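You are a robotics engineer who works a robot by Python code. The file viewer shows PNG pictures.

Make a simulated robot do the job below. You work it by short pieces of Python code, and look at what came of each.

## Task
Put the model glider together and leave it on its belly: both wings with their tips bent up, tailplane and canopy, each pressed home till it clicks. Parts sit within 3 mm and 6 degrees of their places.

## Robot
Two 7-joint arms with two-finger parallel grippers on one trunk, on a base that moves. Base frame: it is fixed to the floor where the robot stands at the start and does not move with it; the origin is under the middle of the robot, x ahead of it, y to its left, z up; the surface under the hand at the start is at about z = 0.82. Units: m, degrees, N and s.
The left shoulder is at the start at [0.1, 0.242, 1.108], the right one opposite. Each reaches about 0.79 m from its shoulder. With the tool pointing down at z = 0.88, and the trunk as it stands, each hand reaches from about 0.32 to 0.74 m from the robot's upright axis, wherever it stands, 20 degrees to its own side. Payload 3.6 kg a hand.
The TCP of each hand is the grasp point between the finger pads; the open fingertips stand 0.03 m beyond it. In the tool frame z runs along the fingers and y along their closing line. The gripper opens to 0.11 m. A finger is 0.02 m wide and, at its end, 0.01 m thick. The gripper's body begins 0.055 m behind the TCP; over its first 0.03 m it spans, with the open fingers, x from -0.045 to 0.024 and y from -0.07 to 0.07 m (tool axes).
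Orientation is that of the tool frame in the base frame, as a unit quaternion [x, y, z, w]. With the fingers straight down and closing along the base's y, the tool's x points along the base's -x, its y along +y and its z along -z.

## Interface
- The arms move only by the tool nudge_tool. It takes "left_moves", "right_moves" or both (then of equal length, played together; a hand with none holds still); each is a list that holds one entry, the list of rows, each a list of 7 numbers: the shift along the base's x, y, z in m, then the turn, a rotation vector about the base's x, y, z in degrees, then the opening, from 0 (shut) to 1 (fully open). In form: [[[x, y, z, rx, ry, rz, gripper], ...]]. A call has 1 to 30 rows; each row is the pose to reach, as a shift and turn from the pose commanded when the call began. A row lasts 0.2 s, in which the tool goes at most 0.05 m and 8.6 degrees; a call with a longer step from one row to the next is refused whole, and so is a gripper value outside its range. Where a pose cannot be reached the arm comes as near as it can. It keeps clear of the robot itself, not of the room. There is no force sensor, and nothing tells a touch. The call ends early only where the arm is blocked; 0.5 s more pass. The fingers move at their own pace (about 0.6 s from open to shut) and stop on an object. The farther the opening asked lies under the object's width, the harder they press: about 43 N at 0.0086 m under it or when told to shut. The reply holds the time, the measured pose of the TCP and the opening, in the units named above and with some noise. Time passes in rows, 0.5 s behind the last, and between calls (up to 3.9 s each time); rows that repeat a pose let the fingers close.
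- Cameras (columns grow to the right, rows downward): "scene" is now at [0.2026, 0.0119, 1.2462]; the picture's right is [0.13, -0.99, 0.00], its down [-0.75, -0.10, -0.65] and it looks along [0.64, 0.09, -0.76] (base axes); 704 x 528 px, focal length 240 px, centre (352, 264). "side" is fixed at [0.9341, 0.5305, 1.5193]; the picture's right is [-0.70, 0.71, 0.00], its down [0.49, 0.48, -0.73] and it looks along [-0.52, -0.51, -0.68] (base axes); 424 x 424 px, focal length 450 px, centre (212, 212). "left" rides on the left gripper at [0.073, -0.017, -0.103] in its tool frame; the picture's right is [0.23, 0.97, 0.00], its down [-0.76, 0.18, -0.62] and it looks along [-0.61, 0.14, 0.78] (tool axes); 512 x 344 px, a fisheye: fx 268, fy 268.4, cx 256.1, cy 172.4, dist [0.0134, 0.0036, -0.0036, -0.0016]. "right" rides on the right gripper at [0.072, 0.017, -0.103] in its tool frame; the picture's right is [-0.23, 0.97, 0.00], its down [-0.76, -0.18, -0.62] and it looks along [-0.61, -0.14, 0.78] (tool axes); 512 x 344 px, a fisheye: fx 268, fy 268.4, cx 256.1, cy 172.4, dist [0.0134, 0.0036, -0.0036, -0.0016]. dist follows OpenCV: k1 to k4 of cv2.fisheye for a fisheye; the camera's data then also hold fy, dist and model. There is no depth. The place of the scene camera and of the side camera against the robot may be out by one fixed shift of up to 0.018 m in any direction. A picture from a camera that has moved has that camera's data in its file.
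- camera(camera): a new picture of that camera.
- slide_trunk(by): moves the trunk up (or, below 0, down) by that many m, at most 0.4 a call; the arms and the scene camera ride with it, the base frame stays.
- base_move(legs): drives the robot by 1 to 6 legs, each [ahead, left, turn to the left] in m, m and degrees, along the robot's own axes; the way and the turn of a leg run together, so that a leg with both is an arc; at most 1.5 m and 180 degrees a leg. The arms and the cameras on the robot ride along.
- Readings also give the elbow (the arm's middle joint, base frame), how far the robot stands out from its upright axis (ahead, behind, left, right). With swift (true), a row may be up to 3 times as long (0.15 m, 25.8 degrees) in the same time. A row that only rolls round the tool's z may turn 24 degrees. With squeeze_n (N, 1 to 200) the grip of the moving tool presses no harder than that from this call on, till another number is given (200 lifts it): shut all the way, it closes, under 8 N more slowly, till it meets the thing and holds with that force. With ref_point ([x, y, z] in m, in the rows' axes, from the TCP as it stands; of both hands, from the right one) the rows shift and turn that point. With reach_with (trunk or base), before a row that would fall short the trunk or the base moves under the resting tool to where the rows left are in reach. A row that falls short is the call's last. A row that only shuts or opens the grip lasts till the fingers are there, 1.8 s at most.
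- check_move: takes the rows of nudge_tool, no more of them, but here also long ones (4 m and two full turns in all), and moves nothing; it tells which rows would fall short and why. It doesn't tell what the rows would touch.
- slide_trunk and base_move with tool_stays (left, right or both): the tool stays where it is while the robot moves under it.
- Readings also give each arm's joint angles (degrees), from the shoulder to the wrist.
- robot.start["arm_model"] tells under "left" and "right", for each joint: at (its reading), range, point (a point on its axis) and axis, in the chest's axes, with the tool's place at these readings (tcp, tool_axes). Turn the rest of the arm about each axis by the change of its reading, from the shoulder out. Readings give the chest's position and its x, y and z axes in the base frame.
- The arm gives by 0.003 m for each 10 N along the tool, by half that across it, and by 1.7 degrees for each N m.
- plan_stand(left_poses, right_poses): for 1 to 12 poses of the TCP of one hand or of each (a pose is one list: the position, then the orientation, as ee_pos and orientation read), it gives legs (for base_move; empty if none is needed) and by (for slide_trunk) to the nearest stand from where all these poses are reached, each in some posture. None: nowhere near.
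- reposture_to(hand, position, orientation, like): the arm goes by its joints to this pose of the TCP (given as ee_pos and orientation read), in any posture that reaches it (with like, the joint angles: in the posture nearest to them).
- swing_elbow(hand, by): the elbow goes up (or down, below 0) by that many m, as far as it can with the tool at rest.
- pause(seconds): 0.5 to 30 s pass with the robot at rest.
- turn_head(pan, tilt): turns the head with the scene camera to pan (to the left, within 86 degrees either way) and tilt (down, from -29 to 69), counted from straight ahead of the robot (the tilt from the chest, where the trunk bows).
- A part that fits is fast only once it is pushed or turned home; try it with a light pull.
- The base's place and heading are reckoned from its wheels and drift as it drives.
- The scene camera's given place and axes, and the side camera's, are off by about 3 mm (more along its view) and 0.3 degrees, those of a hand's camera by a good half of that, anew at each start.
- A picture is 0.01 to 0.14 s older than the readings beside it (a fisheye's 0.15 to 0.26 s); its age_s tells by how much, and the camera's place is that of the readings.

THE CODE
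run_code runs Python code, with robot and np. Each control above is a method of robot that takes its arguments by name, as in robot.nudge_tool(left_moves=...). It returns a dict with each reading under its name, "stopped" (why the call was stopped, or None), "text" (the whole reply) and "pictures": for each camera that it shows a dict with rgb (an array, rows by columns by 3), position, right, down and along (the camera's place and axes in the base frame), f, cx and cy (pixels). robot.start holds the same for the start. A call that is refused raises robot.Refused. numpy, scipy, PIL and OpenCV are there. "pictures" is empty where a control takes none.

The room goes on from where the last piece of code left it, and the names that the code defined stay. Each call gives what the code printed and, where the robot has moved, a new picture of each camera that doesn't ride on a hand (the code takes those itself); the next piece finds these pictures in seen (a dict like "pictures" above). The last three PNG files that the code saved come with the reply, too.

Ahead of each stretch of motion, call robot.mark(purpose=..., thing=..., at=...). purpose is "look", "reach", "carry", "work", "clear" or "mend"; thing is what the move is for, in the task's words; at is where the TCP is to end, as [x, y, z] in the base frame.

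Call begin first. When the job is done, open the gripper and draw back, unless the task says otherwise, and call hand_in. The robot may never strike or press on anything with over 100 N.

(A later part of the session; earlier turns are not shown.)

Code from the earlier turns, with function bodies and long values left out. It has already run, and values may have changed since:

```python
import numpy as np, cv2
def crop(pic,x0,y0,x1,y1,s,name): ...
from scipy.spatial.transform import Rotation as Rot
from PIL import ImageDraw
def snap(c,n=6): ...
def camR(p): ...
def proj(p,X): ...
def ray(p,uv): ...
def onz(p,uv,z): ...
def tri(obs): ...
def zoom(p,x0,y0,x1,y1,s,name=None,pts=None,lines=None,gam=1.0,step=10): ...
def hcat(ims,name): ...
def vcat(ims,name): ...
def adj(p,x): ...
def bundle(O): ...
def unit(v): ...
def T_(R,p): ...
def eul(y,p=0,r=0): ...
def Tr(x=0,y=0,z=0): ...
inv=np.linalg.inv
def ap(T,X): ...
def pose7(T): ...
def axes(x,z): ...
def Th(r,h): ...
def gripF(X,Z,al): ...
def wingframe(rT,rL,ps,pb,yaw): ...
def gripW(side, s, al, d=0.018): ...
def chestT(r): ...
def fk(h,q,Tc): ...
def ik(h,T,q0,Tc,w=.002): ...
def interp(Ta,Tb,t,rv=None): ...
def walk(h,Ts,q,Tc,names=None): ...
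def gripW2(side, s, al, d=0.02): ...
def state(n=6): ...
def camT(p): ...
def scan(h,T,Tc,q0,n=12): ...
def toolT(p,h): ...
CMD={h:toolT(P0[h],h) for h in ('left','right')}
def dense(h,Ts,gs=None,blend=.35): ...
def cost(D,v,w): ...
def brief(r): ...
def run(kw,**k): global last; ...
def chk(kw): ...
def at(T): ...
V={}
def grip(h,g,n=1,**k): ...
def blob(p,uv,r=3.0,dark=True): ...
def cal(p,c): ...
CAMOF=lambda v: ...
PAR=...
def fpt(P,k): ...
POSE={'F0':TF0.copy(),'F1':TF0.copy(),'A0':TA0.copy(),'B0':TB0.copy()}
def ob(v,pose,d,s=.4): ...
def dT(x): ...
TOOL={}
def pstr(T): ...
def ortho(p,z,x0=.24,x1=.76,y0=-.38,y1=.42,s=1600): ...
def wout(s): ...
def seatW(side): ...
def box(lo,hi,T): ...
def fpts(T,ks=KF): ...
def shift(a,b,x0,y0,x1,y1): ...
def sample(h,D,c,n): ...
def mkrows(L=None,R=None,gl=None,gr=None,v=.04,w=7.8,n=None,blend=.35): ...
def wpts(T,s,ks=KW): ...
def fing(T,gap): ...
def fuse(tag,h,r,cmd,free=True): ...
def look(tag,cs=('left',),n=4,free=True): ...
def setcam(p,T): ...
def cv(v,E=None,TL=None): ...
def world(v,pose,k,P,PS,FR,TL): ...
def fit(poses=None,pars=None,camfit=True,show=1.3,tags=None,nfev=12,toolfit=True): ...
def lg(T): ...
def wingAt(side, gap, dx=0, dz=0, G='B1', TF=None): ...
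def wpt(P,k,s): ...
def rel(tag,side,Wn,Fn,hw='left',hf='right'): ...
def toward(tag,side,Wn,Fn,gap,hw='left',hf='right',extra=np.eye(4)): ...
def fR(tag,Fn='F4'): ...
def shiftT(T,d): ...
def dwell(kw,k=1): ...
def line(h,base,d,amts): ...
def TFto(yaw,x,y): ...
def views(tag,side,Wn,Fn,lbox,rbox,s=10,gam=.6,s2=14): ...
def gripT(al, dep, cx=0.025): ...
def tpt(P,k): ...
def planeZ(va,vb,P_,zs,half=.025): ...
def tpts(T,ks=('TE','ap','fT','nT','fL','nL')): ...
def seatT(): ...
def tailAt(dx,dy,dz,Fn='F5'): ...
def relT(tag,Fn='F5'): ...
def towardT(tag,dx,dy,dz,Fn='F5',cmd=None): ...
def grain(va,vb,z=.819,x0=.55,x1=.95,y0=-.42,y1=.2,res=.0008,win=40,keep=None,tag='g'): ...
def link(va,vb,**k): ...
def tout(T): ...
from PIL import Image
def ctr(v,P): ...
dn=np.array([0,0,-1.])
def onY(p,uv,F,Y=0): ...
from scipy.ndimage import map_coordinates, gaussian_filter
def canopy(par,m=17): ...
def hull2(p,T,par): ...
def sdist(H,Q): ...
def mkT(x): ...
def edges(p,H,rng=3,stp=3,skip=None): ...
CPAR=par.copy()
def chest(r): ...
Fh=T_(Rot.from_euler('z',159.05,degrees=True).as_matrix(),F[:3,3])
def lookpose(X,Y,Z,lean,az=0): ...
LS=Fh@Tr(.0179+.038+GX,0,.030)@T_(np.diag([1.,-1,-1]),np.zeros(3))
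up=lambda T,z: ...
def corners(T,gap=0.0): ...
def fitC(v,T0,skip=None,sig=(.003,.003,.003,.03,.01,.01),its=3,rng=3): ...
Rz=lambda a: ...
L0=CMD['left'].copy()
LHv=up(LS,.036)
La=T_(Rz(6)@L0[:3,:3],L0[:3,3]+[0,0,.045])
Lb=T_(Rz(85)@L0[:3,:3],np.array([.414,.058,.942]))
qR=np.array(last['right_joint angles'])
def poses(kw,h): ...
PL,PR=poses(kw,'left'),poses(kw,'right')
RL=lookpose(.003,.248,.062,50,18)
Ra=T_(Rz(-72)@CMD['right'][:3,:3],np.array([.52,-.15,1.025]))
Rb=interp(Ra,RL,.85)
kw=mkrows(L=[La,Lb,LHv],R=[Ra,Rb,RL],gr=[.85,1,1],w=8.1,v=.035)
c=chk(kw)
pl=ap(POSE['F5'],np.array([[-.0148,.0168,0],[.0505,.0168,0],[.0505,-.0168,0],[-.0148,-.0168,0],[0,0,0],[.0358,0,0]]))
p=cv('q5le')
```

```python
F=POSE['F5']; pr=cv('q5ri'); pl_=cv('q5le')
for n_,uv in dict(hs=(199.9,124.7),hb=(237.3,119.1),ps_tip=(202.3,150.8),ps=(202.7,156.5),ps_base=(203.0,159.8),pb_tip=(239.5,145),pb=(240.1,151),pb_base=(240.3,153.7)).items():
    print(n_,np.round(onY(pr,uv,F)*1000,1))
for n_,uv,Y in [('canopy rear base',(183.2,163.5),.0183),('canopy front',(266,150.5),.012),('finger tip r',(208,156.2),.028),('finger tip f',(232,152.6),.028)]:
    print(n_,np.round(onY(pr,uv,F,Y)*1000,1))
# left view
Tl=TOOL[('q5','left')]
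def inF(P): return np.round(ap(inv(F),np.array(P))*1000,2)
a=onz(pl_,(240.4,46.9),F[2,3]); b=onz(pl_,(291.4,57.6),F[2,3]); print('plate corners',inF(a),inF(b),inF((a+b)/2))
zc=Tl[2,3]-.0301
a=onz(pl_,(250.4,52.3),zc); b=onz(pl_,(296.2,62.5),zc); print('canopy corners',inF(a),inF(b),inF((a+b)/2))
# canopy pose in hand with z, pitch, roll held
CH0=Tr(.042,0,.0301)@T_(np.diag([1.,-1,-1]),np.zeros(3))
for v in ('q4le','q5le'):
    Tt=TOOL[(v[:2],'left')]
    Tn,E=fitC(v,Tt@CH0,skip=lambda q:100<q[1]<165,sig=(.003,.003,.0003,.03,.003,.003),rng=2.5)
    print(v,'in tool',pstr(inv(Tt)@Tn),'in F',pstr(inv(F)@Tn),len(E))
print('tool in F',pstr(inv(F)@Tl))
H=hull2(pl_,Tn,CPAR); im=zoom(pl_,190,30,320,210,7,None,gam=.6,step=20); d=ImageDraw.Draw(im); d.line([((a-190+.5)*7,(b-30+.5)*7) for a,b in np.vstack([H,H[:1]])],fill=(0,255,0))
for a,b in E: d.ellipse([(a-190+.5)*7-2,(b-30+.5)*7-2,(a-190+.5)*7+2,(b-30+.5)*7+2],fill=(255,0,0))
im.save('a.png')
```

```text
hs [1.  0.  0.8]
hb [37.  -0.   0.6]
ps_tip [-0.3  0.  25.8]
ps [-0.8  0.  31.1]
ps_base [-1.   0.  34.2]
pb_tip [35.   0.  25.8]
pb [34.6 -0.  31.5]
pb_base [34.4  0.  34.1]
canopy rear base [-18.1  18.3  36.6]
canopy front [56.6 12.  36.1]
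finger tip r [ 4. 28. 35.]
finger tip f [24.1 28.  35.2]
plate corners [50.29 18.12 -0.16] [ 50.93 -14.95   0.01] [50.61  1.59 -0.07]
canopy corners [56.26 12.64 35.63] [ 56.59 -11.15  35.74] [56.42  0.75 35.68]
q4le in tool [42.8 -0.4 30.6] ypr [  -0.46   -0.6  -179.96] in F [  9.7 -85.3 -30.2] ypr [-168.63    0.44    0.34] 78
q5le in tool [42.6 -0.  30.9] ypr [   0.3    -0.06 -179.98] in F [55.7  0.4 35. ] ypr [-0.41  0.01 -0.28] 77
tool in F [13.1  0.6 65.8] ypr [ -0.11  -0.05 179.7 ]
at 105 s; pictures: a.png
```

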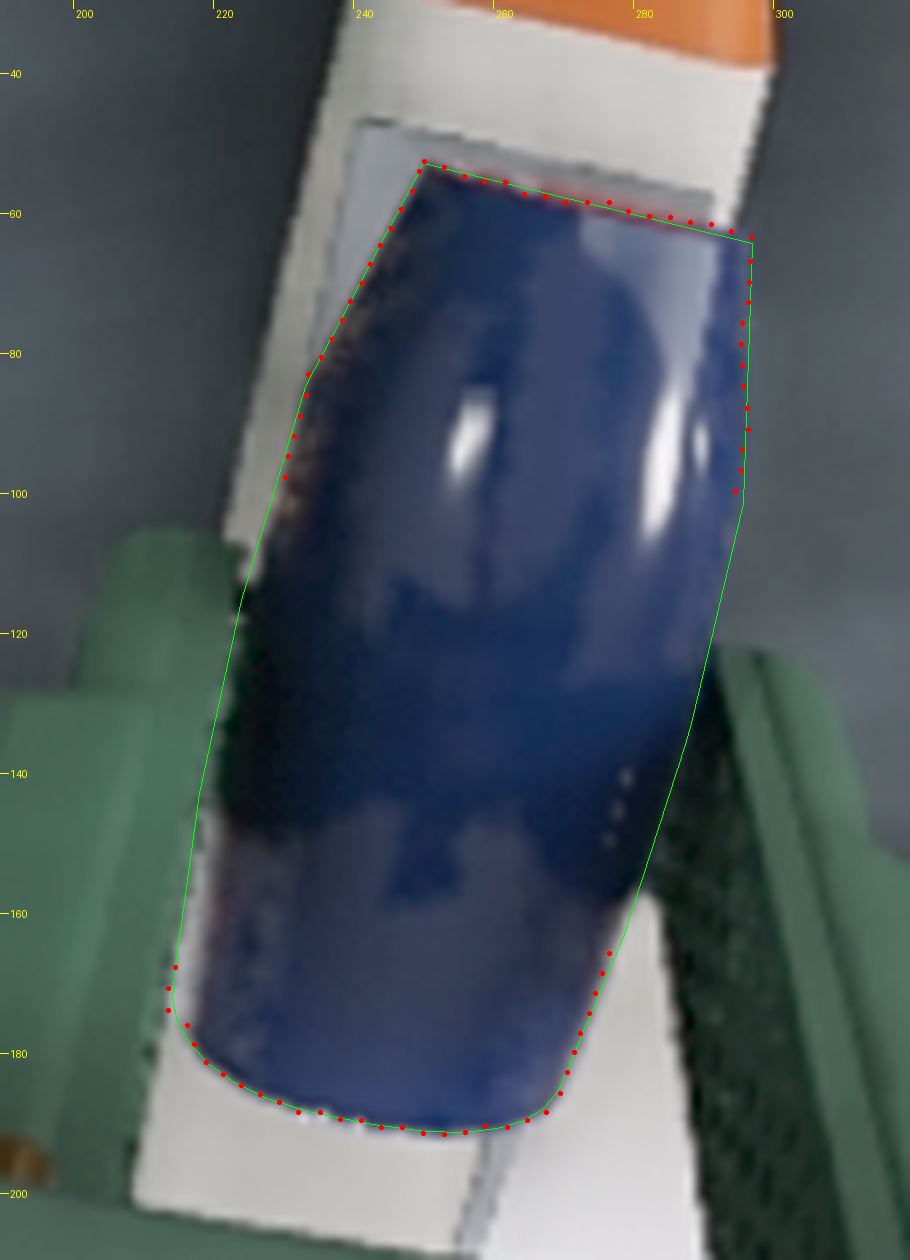

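```python
for v in ('n1le','q1le','q2le','q3le','q2sc','q2ri'):
    p=cv(v); o=[]
    for X in (0,.0358):
        u=proj(p,ap(F,np.array([X+.0008,.001,0])))[0]
        try:
            b=blob(p,u,7 if v in('n1le','q1le') else (5 if v[-2:]=='le' else 2.5)); b=np.array(b[0] if isinstance(b,tuple) else b)[:2]
            o.append((np.round(u,1).tolist(),np.round(b,1).tolist(),inF(onz(p,b,F[2,3])).tolist()))
        except Exception as e: o.append((np.round(u,1).tolist(),str(e)[:30]))
    print(v,o)
# plate's left edge in q5le and wing leading edges
p=cv('q5le')
for uv in [(239.6,50),(237.6,62),(234.7,78)]: print('plate left edge',inF(onz(p,uv,F[2,3])))
print('tail in side view',shift(V['m1si'],V['q5si'],100,218,135,240),'nose in scene',shift(V['q2sc'],V['q5sc'],342,340,380,374), 'wing A tip',shift(V['m1si'],V['q5si'],185,262,228,296))
p=cv('q1le'); zoom(p,200,0,380,215,5,'a.png',gam=.7,step=20,pts=fpts(F,['fCs','fCb','cRR','cRL','pRFt','pLFt']))
```

```text
n1le [([267.3, 124.3], [263.4, 124.5], [1.26, -0.57, 0.0]), ([249.5, 186.3], [246.0, 187.0], [37.47, -0.62, -0.05])]
q1le [([267.8, 124.9], [266.0, 124.1], [0.62, 0.15, -0.0]), ([249.8, 186.5], [248.4, 186.5], [36.77, 0.28, -0.05])]
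q2le [([406.2, 112.3], [404.1, 110.3], [0.48, -1.25, 0.01]), ([373.5, 155.9], [371.7, 154.2], [36.09, -0.98, -0.04])]
q3le [([429.1, 141.2], [428.1, 140.0], [0.58, -0.14, -0.0]), ([389.1, 188.5], [388.3, 187.8], [36.39, 0.15, -0.05])]
q2sc [([378.9, 310.5], [378.6, 310.3], [0.79, 0.5, -0.0]), ([370.1, 327.1], [369.9, 327.2], [36.86, 0.8, -0.05])]
q2ri [([77.8, 132.2], [77.1, 132.0], [1.97, 0.5, -0.01]), ([60.5, 138.9], [59.8, 139.0], [38.02, 0.82, -0.05])]
plate left edge [48.18 18.2  -0.15]
plate left edge [40.05 17.83 -0.14]
plate left edge [28.84 17.52 -0.12]
tail in side view [ 1.5021 -0.2936] nose in scene [-0.8033 -0.8425] wing A tip [ 1.0002 -0.3237]
at 105 s; pictures: a.png
```

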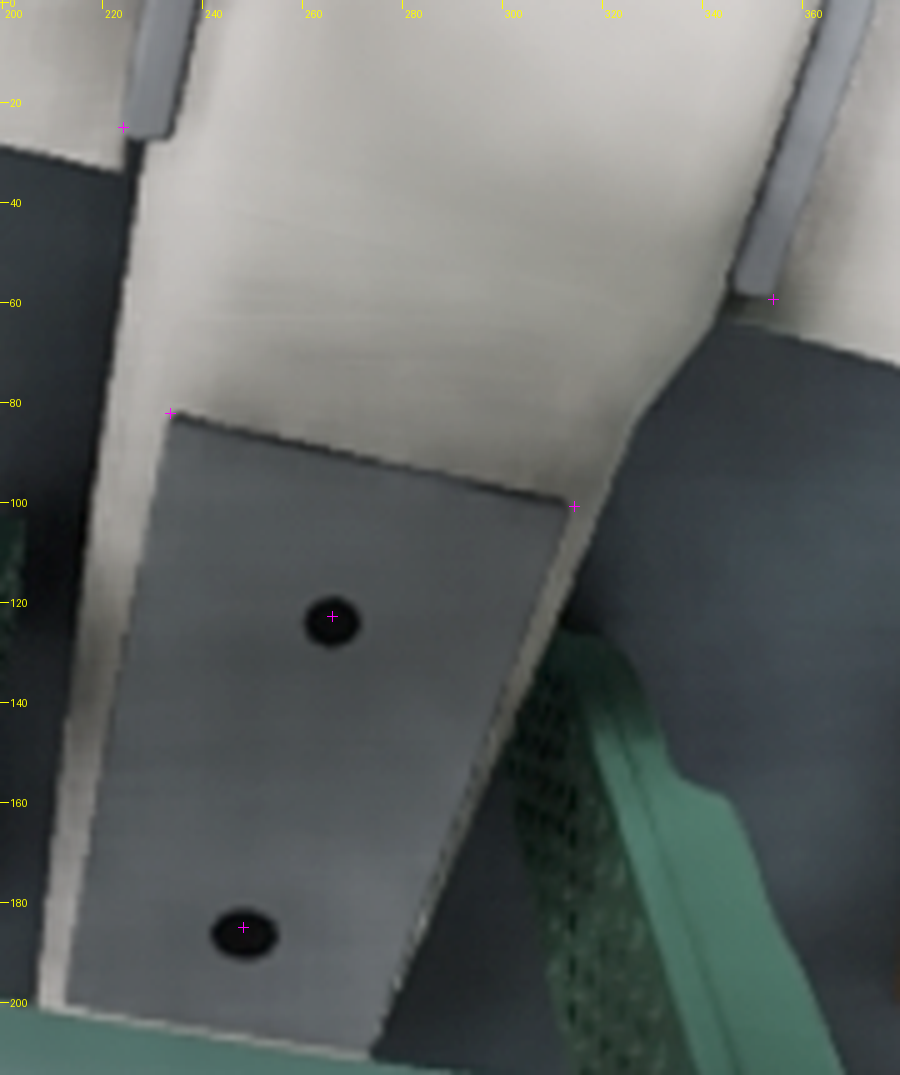

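```python
for nm,b in dict(wingA=(185,262,228,296),tail=(66,195,120,242),rest=(225,250,275,300),root=(140,205,195,240)).items(): print(nm,shift(V['q2si'],V['q5si'],*b),shift(V['m1si'],V['q5si'],*b) if nm!='tail' else '')
def edgeline(p,a,b,rng=2.,n=14,sign=0):
    im=gaussian_filter(p['rgb'].astype(float),(.5,.5,0)); a,b=np.array(a,float),np.array(b,float); e=unit(b-a); nn=np.array([e[1],-e[0]]); out=[]
    for s in np.linspace(0,1,n):
        q=a+(b-a)*s; t=np.arange(-rng-.5,rng+.51,.1); P=q+t[:,None]*nn
        c=np.array([map_coordinates(im[...,k],P[:,::-1].T,order=3) for k in range(3)]).T
        g=np.linalg.norm(c[10:]-c[:-10],axis=1) if sign==0 else sign*(c[10:]-c[:-10]).sum(1)
        out.append(q+t[5:-5][np.argmax(g)]*nn)
    return np.array(out)
p=cv('q5le')
for nm,a,b,z in [('plate left',(239.6,50),(234.7,78),0),('plate front',(247,47.5),(289,56.8),0),('plate right',(291.4,58.3),(291,60.5),0)]:
    E=edgeline(p,a,b); X=np.array([inF(onz(p,u,F[2,3]+z)) for u in E]); print(nm,np.round(X[:,0],1).tolist(),np.round(X[:,1],1).tolist())
for nm,a,b in [('nose left',(239,32),(227,80)),('nose right',(298.8,43),(294.5,60))]:
    E=edgeline(p,a,b); X=np.array([inF(onz(p,u,F[2,3]-.012)) for u in E]); print(nm,np.round(X[:,0],1).tolist(),np.round(X[:,1],1).tolist())
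# wing leading edges (symmetric pair) give heading
Wm=POSE['F5']
for nm,a,b,s in [('wing L',(70,131),(178,140.5),1),('wing R',(338,172),(415,191),-1)]:
    E=edgeline(p,a,b,rng=3,n=8); X=[]
    for u in E:
        z=.0
        for i in range(5): P=onz(p,u,F[2,3]+z); Q=inF(P); z=(-7.4+(abs(Q[1])-24.4)*np.tan(PAR['dih']))/1000
        X.append(Q)
    X=np.array(X); k=np.polyfit(np.abs(X[:,1]),X[:,0],1); print(nm,np.round(X[[0,-1],1]),np.round(np.polyval(k,[100,140]),1),round(np.degrees(k[0]),2))
```

```text
wingA [0.2055 0.0489] [ 1.0002 -0.3237]
tail [-0.0064  0.0259] 
rest [-0.1184  0.1285] [-0.0166 -0.052 ]
root [-0.0613  0.1006] [0.8396 1.5197]
plate left [48.2, 46.7, 45.3, 43.8, 42.3, 40.9, 39.4, 37.9, 36.4, 34.9, 33.4, 31.9, 30.4, 28.9] [17.1, 18.6, 18.3, 17.1, 18.5, 17.3, 17.1, 17.4, 18.3, 18.2, 18.5, 18.3, 16.3, 16.3]
plate front [51.0, 51.0, 51.1, 50.8, 51.2, 50.9, 50.7, 50.8, 51.2, 51.0, 51.2, 51.0, 51.0, 51.2] [14.0, 11.9, 9.8, 7.8, 5.7, 3.6, 1.5, -0.6, -2.7, -4.8, -6.9, -9.0, -11.2, -13.3]
plate right [50.5, 50.4, 50.2, 50.1, 50.0, 49.9, 49.8, 49.7, 49.6, 49.4, 49.3, 49.2, 49.1, 49.0] [-15.1, -15.2, -15.2, -15.2, -15.2, -15.3, -15.3, -15.3, -15.3, -15.4, -15.4, -15.4, -15.4, -15.4]
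nose left [57.7, 55.1, 52.4, 49.8, 47.1, 44.4, 41.7, 39.0, 36.3, 33.5, 30.7, 27.9, 25.0, 22.2] [21.1, 21.4, 21.6, 21.4, 21.6, 21.7, 21.7, 21.8, 22.0, 21.8, 22.2, 22.4, 22.1, 22.3]
nose right [59.7, 58.8, 57.8, 56.9, 55.9, 55.0, 54.0, 53.1, 52.1, 51.2, 50.2, 49.2, 48.3, 47.3] [-19.3, -19.1, -19.2, -19.3, -19.3, -19.4, -19.3, -19.4, -19.5, -19.6, -19.6, -19.7, -19.8, -19.6]
wing L [154.  53.] [-36.  -38.8] -3.98
wing R [ -85. -178.] [-34.3 -36.3] -2.93
at 105 s; pictures: none, as the robot has not moved
```

```python
LS2=LS.copy(); LS2[:3,:3]=Rz(.5)@LS[:3,:3]; LS2[:3,3]+=Fh[:3,:3]@np.array([.0018,.0005,0])
robot.mark(purpose='carry',thing='canopy',at=[float(x) for x in LS2[:3,3]])
r=run({'left_moves':[line('left',LS2,dn,[-.028,-.019,-.0155,-.015])]})
look('q6',('left','right'),n=10)
p=cv('q6ri'); zoom(p,175,102,275,168,15,'a.png',gam=.6,step=5)
p=cv('q6le'); zoom(p,225,15,310,85,14,'b.png',gam=.7,step=5)
```

```text
t 105.7 stopped None chest [0.0814, -0.0007, 1.111] base [-0.0036, -0.0003, -0.1]
left [ 0.4164 -0.0015  0.9116] err mm [-1.7 -1.1 -2.1] deg [ 0.15  0.21 -0.17] gap 0.0365 q [132.8, 5.1, -121.3, 108.1, 132.8, -66.9, 84.7] elb [0.3791, 0.2437, 1.2501]
right [ 0.3645 -0.1134  0.9189] err mm [ 0.4 -2.  -1. ] deg [-0.13 -0.08  0.05] gap 0.1094 q [86.7, 68.3, -87.6, 139.2, -96.1, 45.4, 142.6] elb [0.2365, -0.5213, 1.0677]
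q6 left cam tool-cmd mm [-0.1 -0.9 -1.6] deg [ 0.15  0.29 -0.25]
q6 right cam tool-cmd mm [-0.2 -0.8  1.4] deg [ 0.1  -0.19  0.09]
at 106 s; pictures: scene, side, a.png, b.png
```

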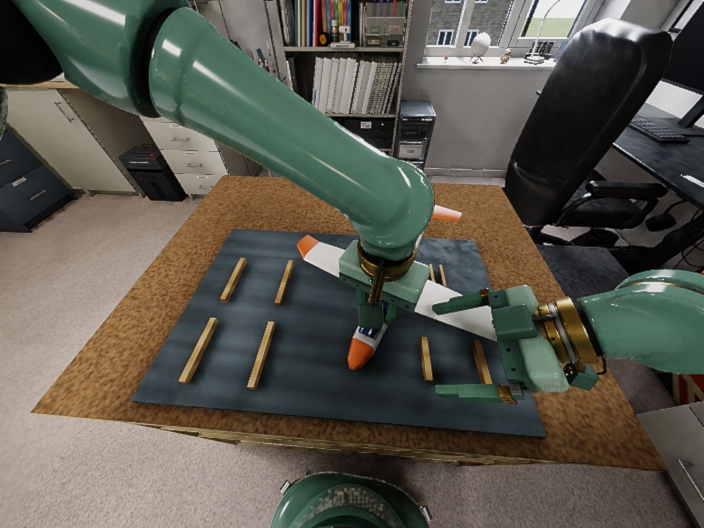

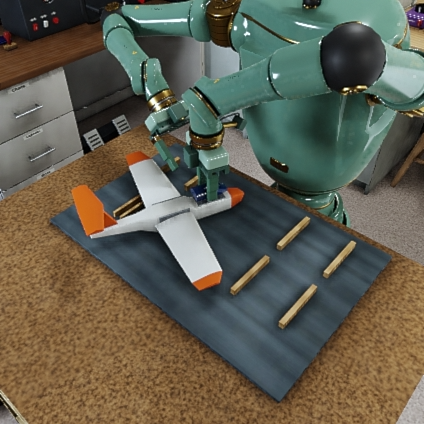

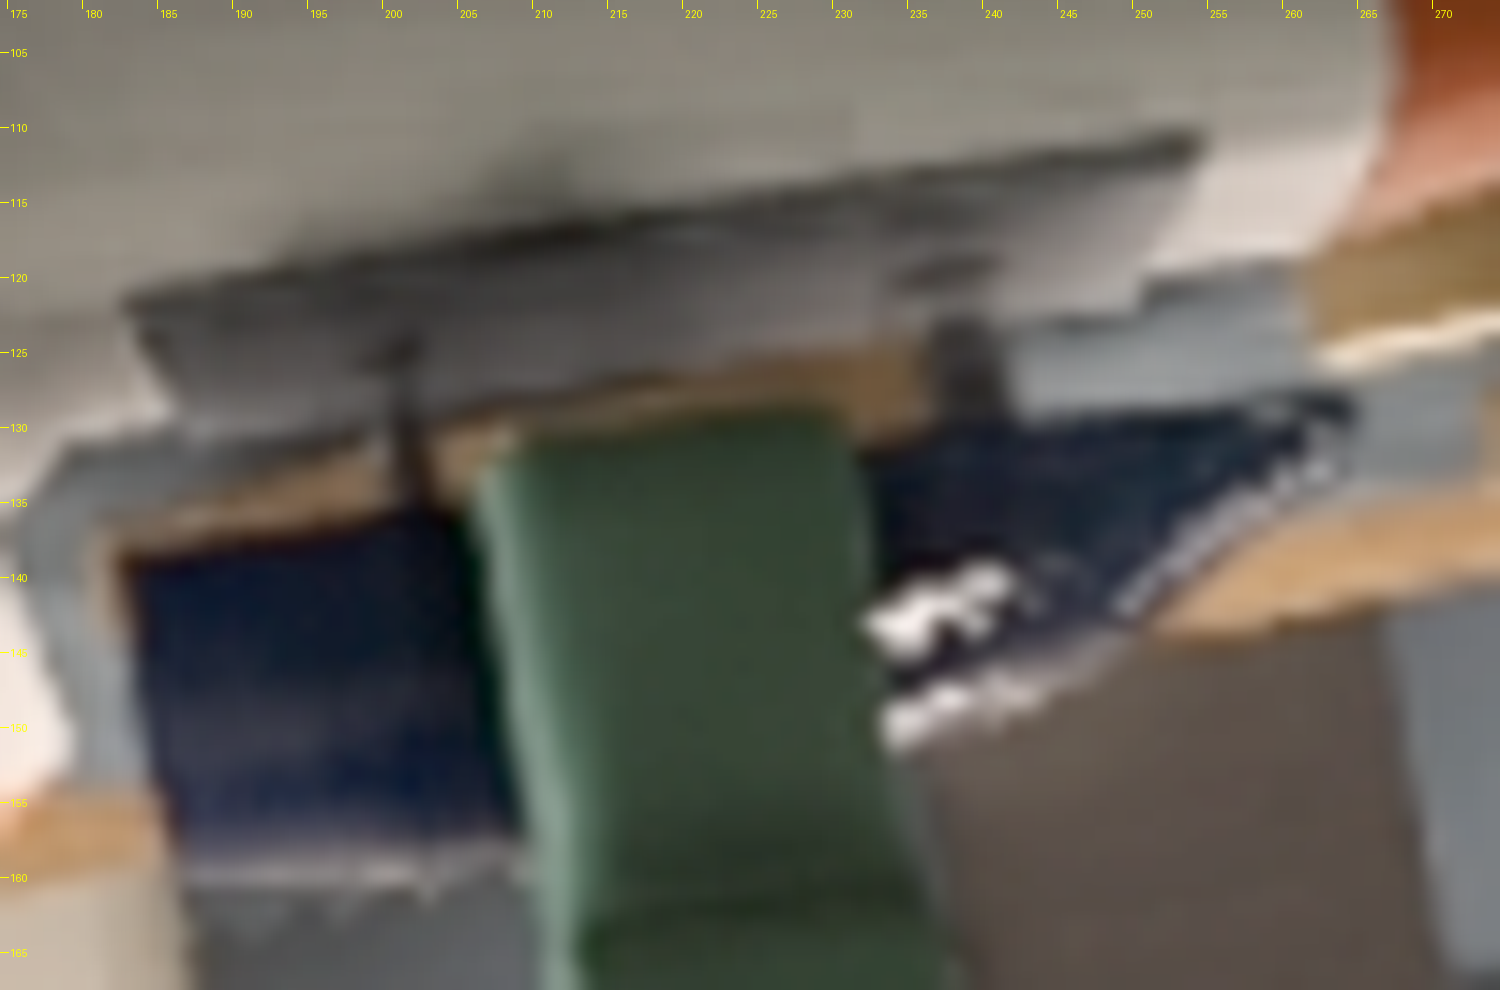

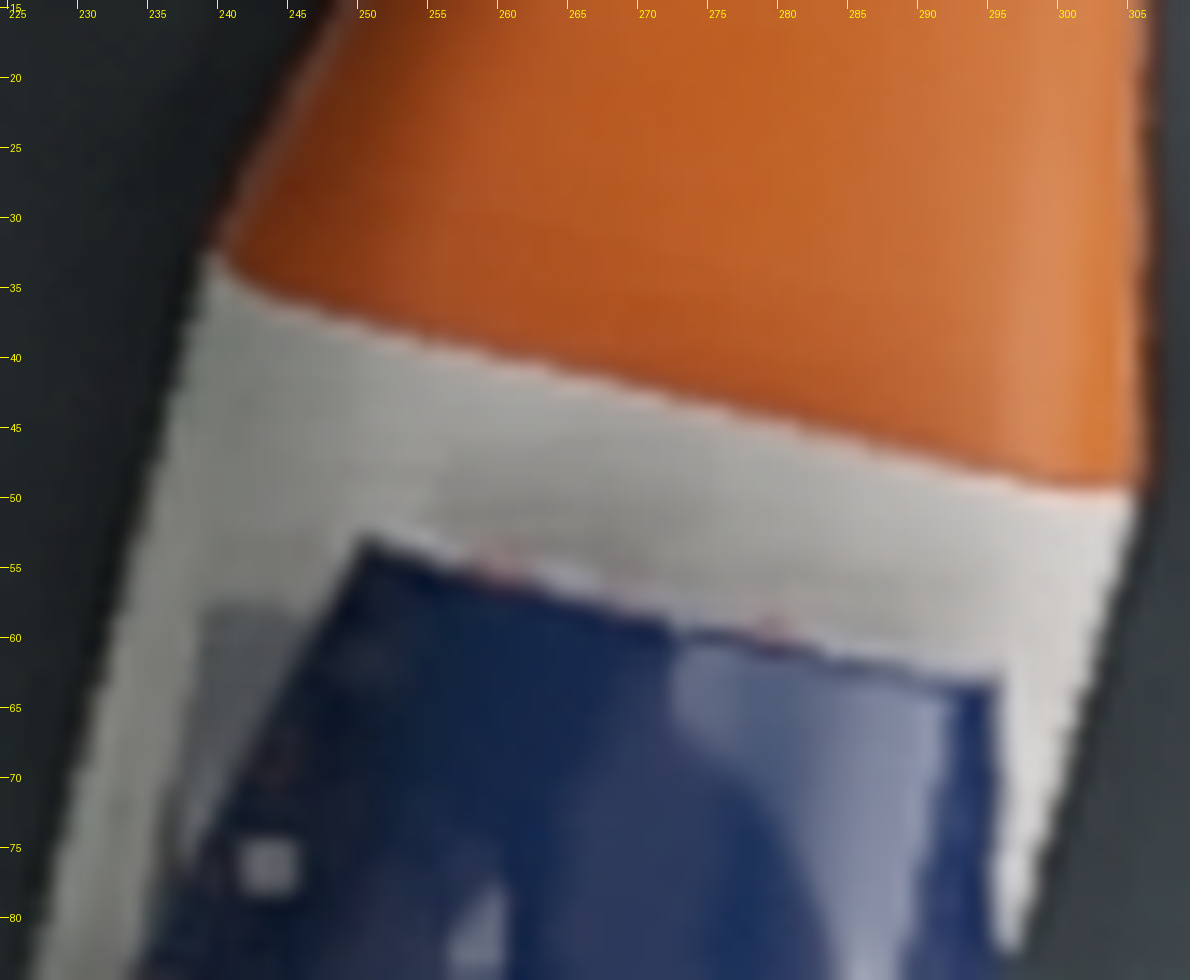

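```python
pr=cv('q6ri'); p=cv('q6le')
for n_,uv in dict(hs=(200.2,125.0),hb=(237.6,119.5),ps=(201.5,131.5),ps_base=(201.9,134.5),pb_tip=(238.6,123.5),pb=(239.0,127)).items():
    print(n_,np.round(onY(pr,uv,F)*1000,1))
for nm,a,b in [('nose left',(238,37),(227.5,80)),('nose right',(305,52),(297.5,80))]:
    E=edgeline(p,a,b); X=np.array([inF(onz(p,u,F[2,3]-.012)) for u in E]); k=np.polyfit(X[:,0],X[:,1],1); print(nm,np.round(np.polyval(k,[55,50,45]),2))
p5=cv('q5le')
for nm,a,b in [('nose left',(239,32),(231,64)),('nose right',(298.8,43),(294.5,60))]:
    E=edgeline(p5,a,b); X=np.array([inF(onz(p5,u,F[2,3]-.012)) for u in E]); k=np.polyfit(X[:,0],X[:,1],1); print('q5',nm,np.round(np.polyval(k,[55,50,45]),2))
Tl=TOOL[('q6','left')]; zc=Tl[2,3]-.0301
a=onz(p,(250.3,52.4),zc); b=onz(p,(296.1,62.4),zc); print('canopy corners',inF(a),inF(b),inF((a+b)/2))
print('plate corner',inF(onz(p,(238.8,57.4),F[2,3])),[inF(onz(p,u,F[2,3]))[1] for u in edgeline(p,(238.5,60),(236.6,70),n=6)])
print('tool in F',pstr(inv(F)@Tl))
g=V['q6ri']['rgb'].astype(float).mean(2)
for v in (124,125,126,127,128): print(v,np.round(g[v,232:245]).astype(int))
for v in (119,120): print(v,np.round(g[v,230:246]).astype(int))
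```

```text
hs [1.1 0.  1. ]
hb [37.1  0.   0.9]
ps [1.5 0.  7.4]
ps_base [ 1.5 -0.  10.3]
pb_tip [37.5  0.   5. ]
pb [37.3  0.   8.4]
nose left [21.73 21.86 22.  ]
nose right [-19.19 -19.44 -19.69]
q5 nose left [21.37 21.51 21.66]
q5 nose right [-19.37 -19.58 -19.8 ]
canopy corners [58.05 13.83 13.71] [58.68 -9.94 13.83] [58.37  1.94 13.77]
plate corner [50.68 18.82 -0.16] [np.float64(18.6), np.float64(18.45), np.float64(18.42), np.float64(18.49), np.float64(18.34), np.float64(18.54)]
tool in F [15.   1.4 43.9] ypr [  0.37  -0.09 179.68]
124 [63 54 52 49 42 24 19 20 28 40 51 62 65]
125 [49 46 45 40 30 22 20 21 25 34 55 72 79]
126 [42 42 42 37 27 22 18 17 19 28 58 83 94]
127 [ 43  43  42  37  30  23  15  13  13  23  56  89 103]
128 [ 42  43  41  41  35  23  15  12  13  19  47  84 100]
119 [49 49 51 50 49 46 40 33 31 32 36 49 67 78 85 90]
120 [56 57 59 52 43 34 29 28 32 35 45 62 77 86 91 97]
at 106 s; pictures: none, as the robot has not moved
```

```python
LS3=LS2.copy(); LS3[:3,3]+=Fh[:3,:3]@np.array([-.0003,0,0])+[0,0,.0012]
robot.mark(purpose='carry',thing='canopy',at=[float(x) for x in LS3[:3,3]])
r=run({'left_moves':[line('left',LS3,dn,[-.011,-.0075,-.004,-.001])]})
look('q7',('left','right'),n=8,free=False)
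p=cv('q7ri'); zoom(p,175,95,275,161,15,'a.png',gam=.6,step=5)
p=cv('q7le'); zoom(p,190,15,330,210,6,'b.png',gam=.7,step=10)
print('tool in F',pstr(inv(F)@TOOL[('q7','left')]))
```

```text
t 106.8 stopped None chest [0.0814, -0.0005, 1.111] base [-0.0036, -0.0003, -0.1]
left [ 0.4169 -0.002   0.8999] err mm [-1.4 -1.4 -1. ] deg [ 0.25  0.07 -0.17] gap 0.0365 q [131.6, 4.5, -122.2, 108.0, 130.9, -65.7, 85.2] elb [0.3815, 0.244, 1.2464]
right [ 0.3645 -0.1133  0.9189] err mm [ 0.4 -1.9 -1. ] deg [-0.13 -0.08  0.05] gap 0.1094 q [86.7, 68.3, -87.6, 139.2, -96.1, 45.4, 142.6] elb [0.2365, -0.5213, 1.0677]
q7 left cam tool-cmd mm [-1.  -1.6  0. ] deg [ 0.08  0.15 -0.28]
q7 right cam tool-cmd mm [-0.2 -0.7  1.4] deg [ 0.08 -0.18  0.09]
tool in F [15.   2.5 31.7] ypr [  0.27  -0.09 179.6 ]
at 107 s; pictures: scene, side, a.png, b.png
```

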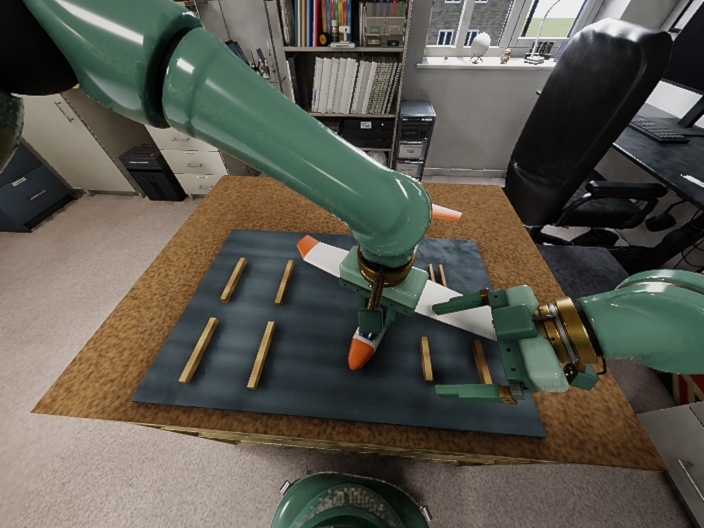

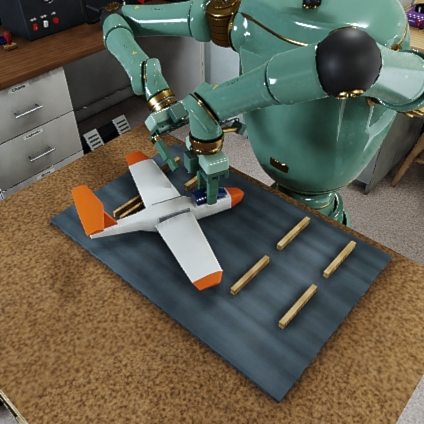

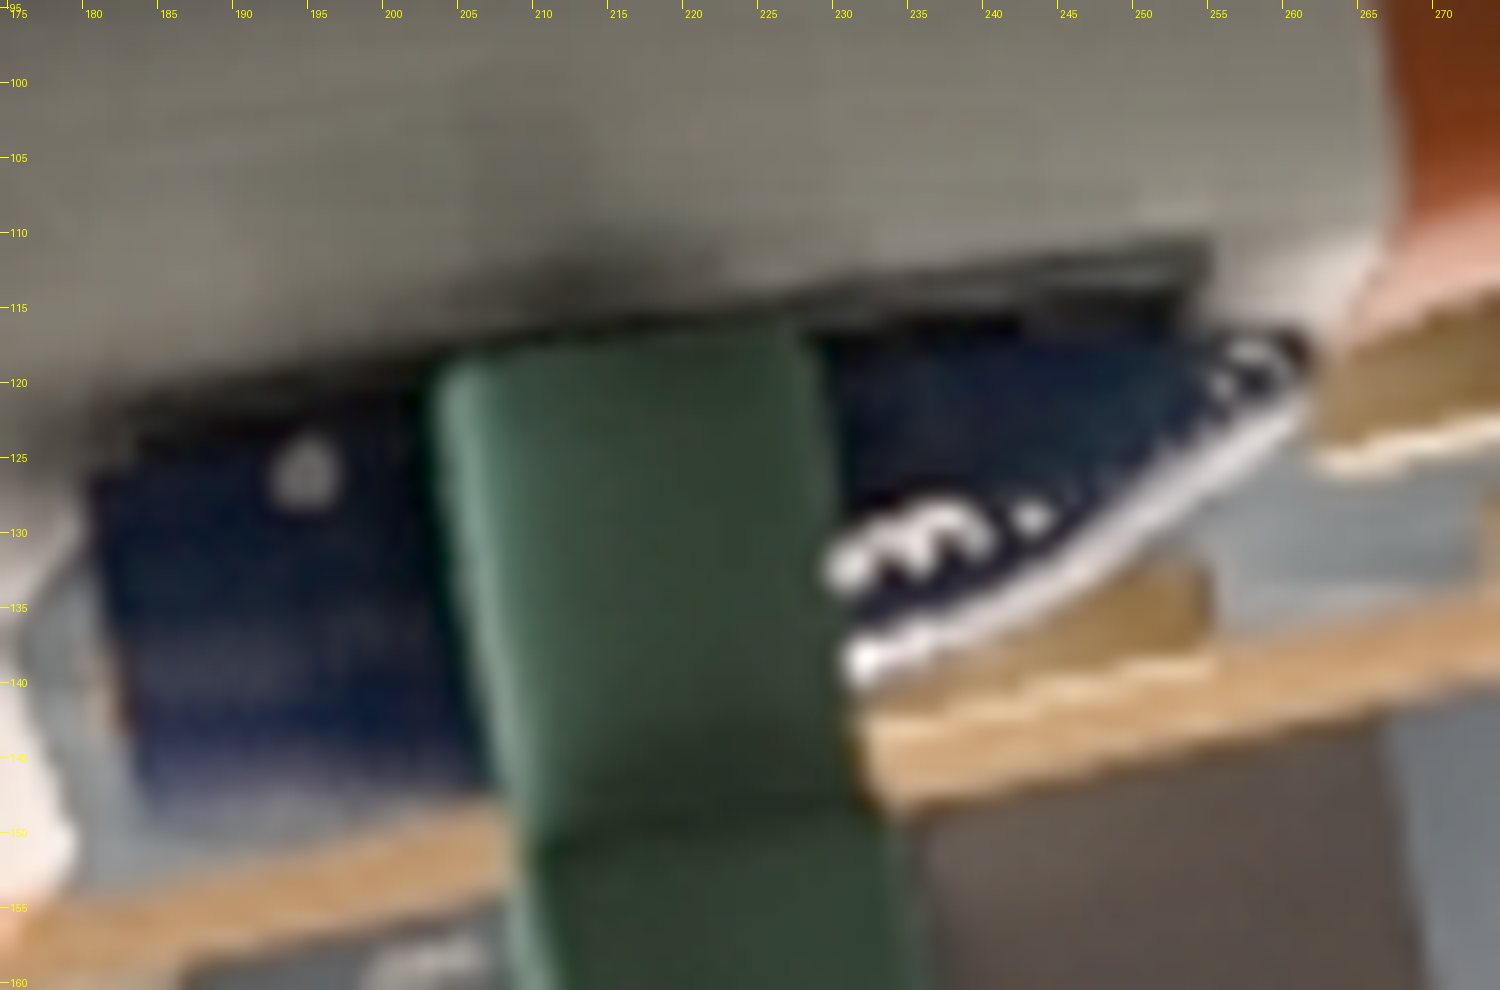

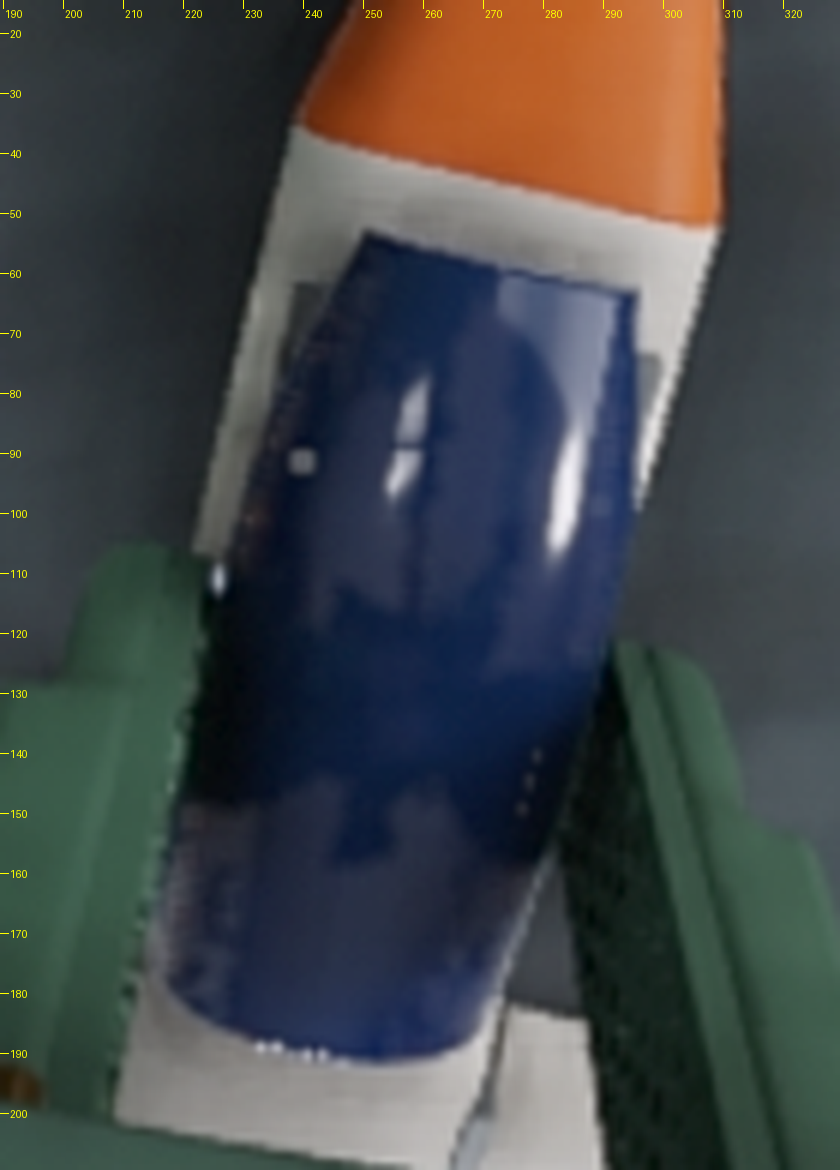

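```python
robot.mark(purpose='work',thing='canopy',at=[float(x) for x in LS3[:3,3]])
r=run({'left_moves':[line('left',LS3,dn,[.002,.006,.0085,.009])]})
look('q8',('left','right'),n=8,free=False)
p=cv('q8ri'); zoom(p,175,95,275,161,15,'a.png',gam=.6,step=5)
p=cv('q8le'); zoom(p,190,15,330,210,6,'b.png',gam=.7,step=10)
print('tool in F',pstr(inv(F)@TOOL[('q8','left')]))
print('R view canopy',shift(V['q7ri'],V['q8ri'],234,117,264,140),'finger',shift(V['q7ri'],V['q8ri'],206,142,232,160),'nose',shift(V['q7ri'],V['q8ri'],262,72,305,112))
```

```text
t 107.7 stopped None chest [0.0795, -0.0, 1.1115] base [-0.0036, -0.0003, -0.1]
left [ 0.4175 -0.0006  0.8991] err mm [-0.8 -0.   8.2] deg [ 0.56 -0.1  -0.17] gap 0.0365 q [131.4, 4.1, -122.4, 107.6, 130.7, -65.8, 85.4] elb [0.3827, 0.2386, 1.2403]
right [ 0.3641 -0.1131  0.9189] err mm [-0.  -1.7 -1. ] deg [-0.13 -0.08  0.05] gap 0.1094 q [86.6, 68.3, -87.7, 139.1, -96.1, 45.3, 142.5] elb [0.2365, -0.5213, 1.0677]
q8 left cam tool-cmd mm [-0.7 -0.6  8.9] deg [ 0.43 -0.07 -0.33]
q8 right cam tool-cmd mm [-1.   0.   1.3] deg [ 0.08 -0.19  0.1 ]
tool in F [15.1  1.2 30.7] ypr [  0.24  -0.02 179.22]
R view canopy [-1.4246 -2.4786] finger [-1.3365 -1.6686] nose [-1.5071 -0.0598]
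at 108 s; pictures: scene, side, a.png, b.png
```

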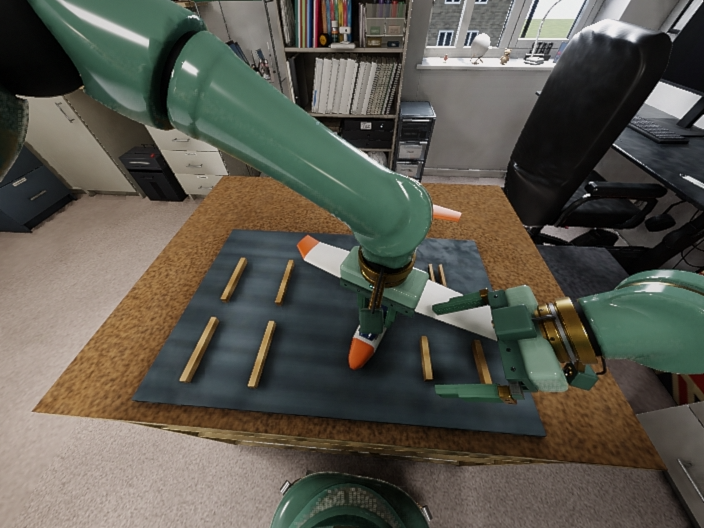

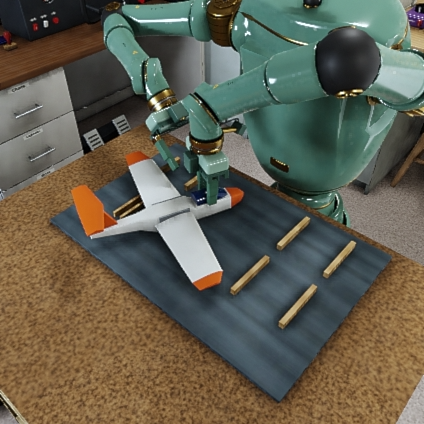

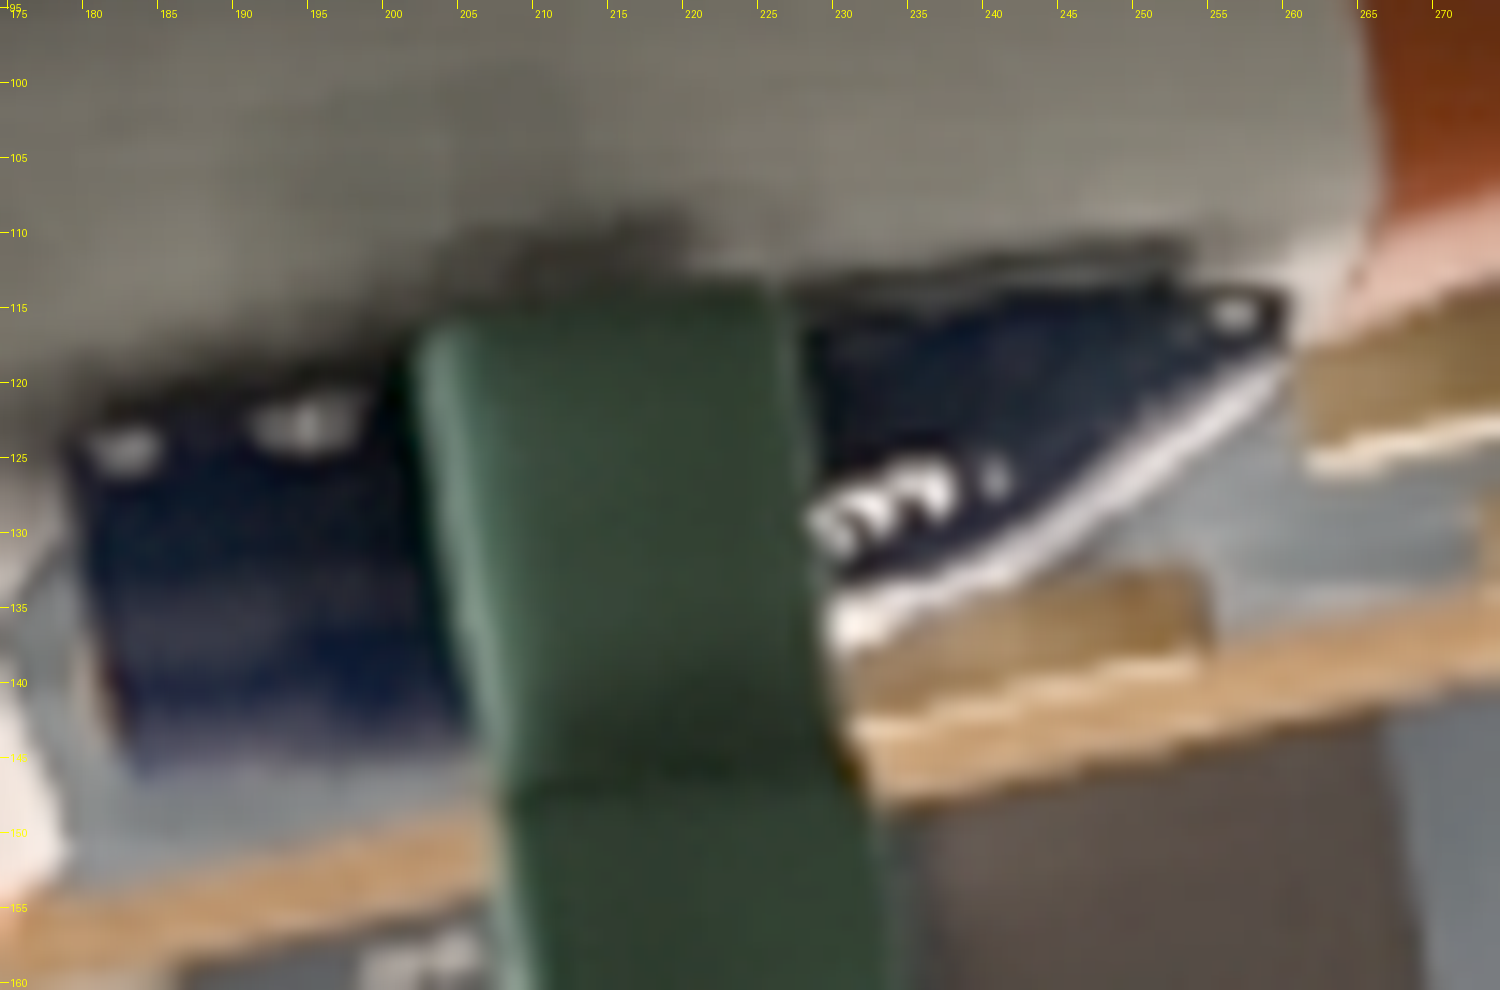

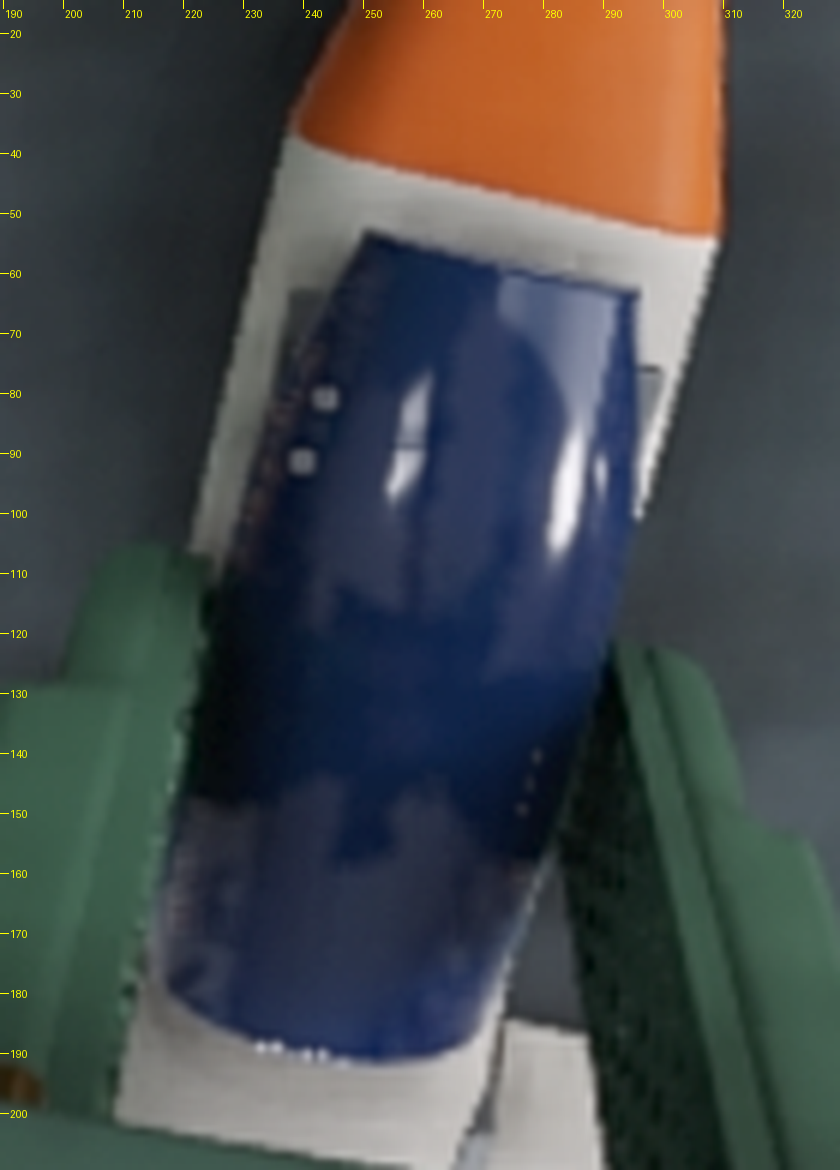

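```python
robot.mark(purpose='work',thing='canopy',at=[float(x) for x in LS3[:3,3]+[0,0,.005]])
r=run({'left_moves':[line('left',LS3,dn,[.004,0,-.003,-.005])]})
look('q9',('left','right','side'),n=8,free=False)
p=cv('q9ri'); zoom(p,160,65,310,165,10,'a.png',gam=.6,step=10)
print('tool in F',pstr(inv(F)@TOOL[('q9','left')]))
print('R view canopy',shift(V['q8ri'],V['q9ri'],234,114,264,140),'nose',shift(V['q8ri'],V['q9ri'],262,72,305,112),'tailplane',shift(V['q8ri'],V['q9ri'],2,200,55,232),'rest',shift(V['q8ri'],V['q9ri'],170,5,295,65))
print('L view nose',shift(V['q8le'],V['q9le'],230,10,315,52),'canopy',shift(V['q8le'],V['q9le'],240,48,300,70))
```

```text
t 108.9 stopped None chest [0.082, 0.0006, 1.111] base [-0.0036, -0.0003, -0.1]
left [ 0.4184 -0.0026  0.902 ] err mm [ 0.1 -2.  -2.9] deg [ 0.08  0.45 -0.17] gap 0.0365 q [131.7, 4.7, -121.8, 107.9, 131.6, -66.3, 84.9] elb [0.3857, 0.2431, 1.2475]
right [ 0.3629 -0.1127  0.9208] err mm [-1.2 -1.3  0.9] deg [-0.13 -0.08  0.05] gap 0.1094 q [86.8, 68.3, -87.6, 139.3, -96.1, 45.4, 142.6] elb [0.2365, -0.5213, 1.0677]
q9 left cam tool-cmd mm [-1.6 -0.9 -0.4] deg [ 0.24  0.48 -0.39]
q9 right cam tool-cmd mm [ 0.  -0.2  2.2] deg [ 0.07 -0.21  0.19]
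tool in F [14.6  2.3 34.5] ypr [  0.21  -0.42 179.73]
R view canopy [1.8612 2.3194] nose [2.4285 2.1418] tailplane [0.2435 0.3382] rest [1.6472 0.0674]
L view nose [-0.3333  0.0258] canopy [-0.0275  0.0385]
at 109 s; pictures: scene, side, a.png
```

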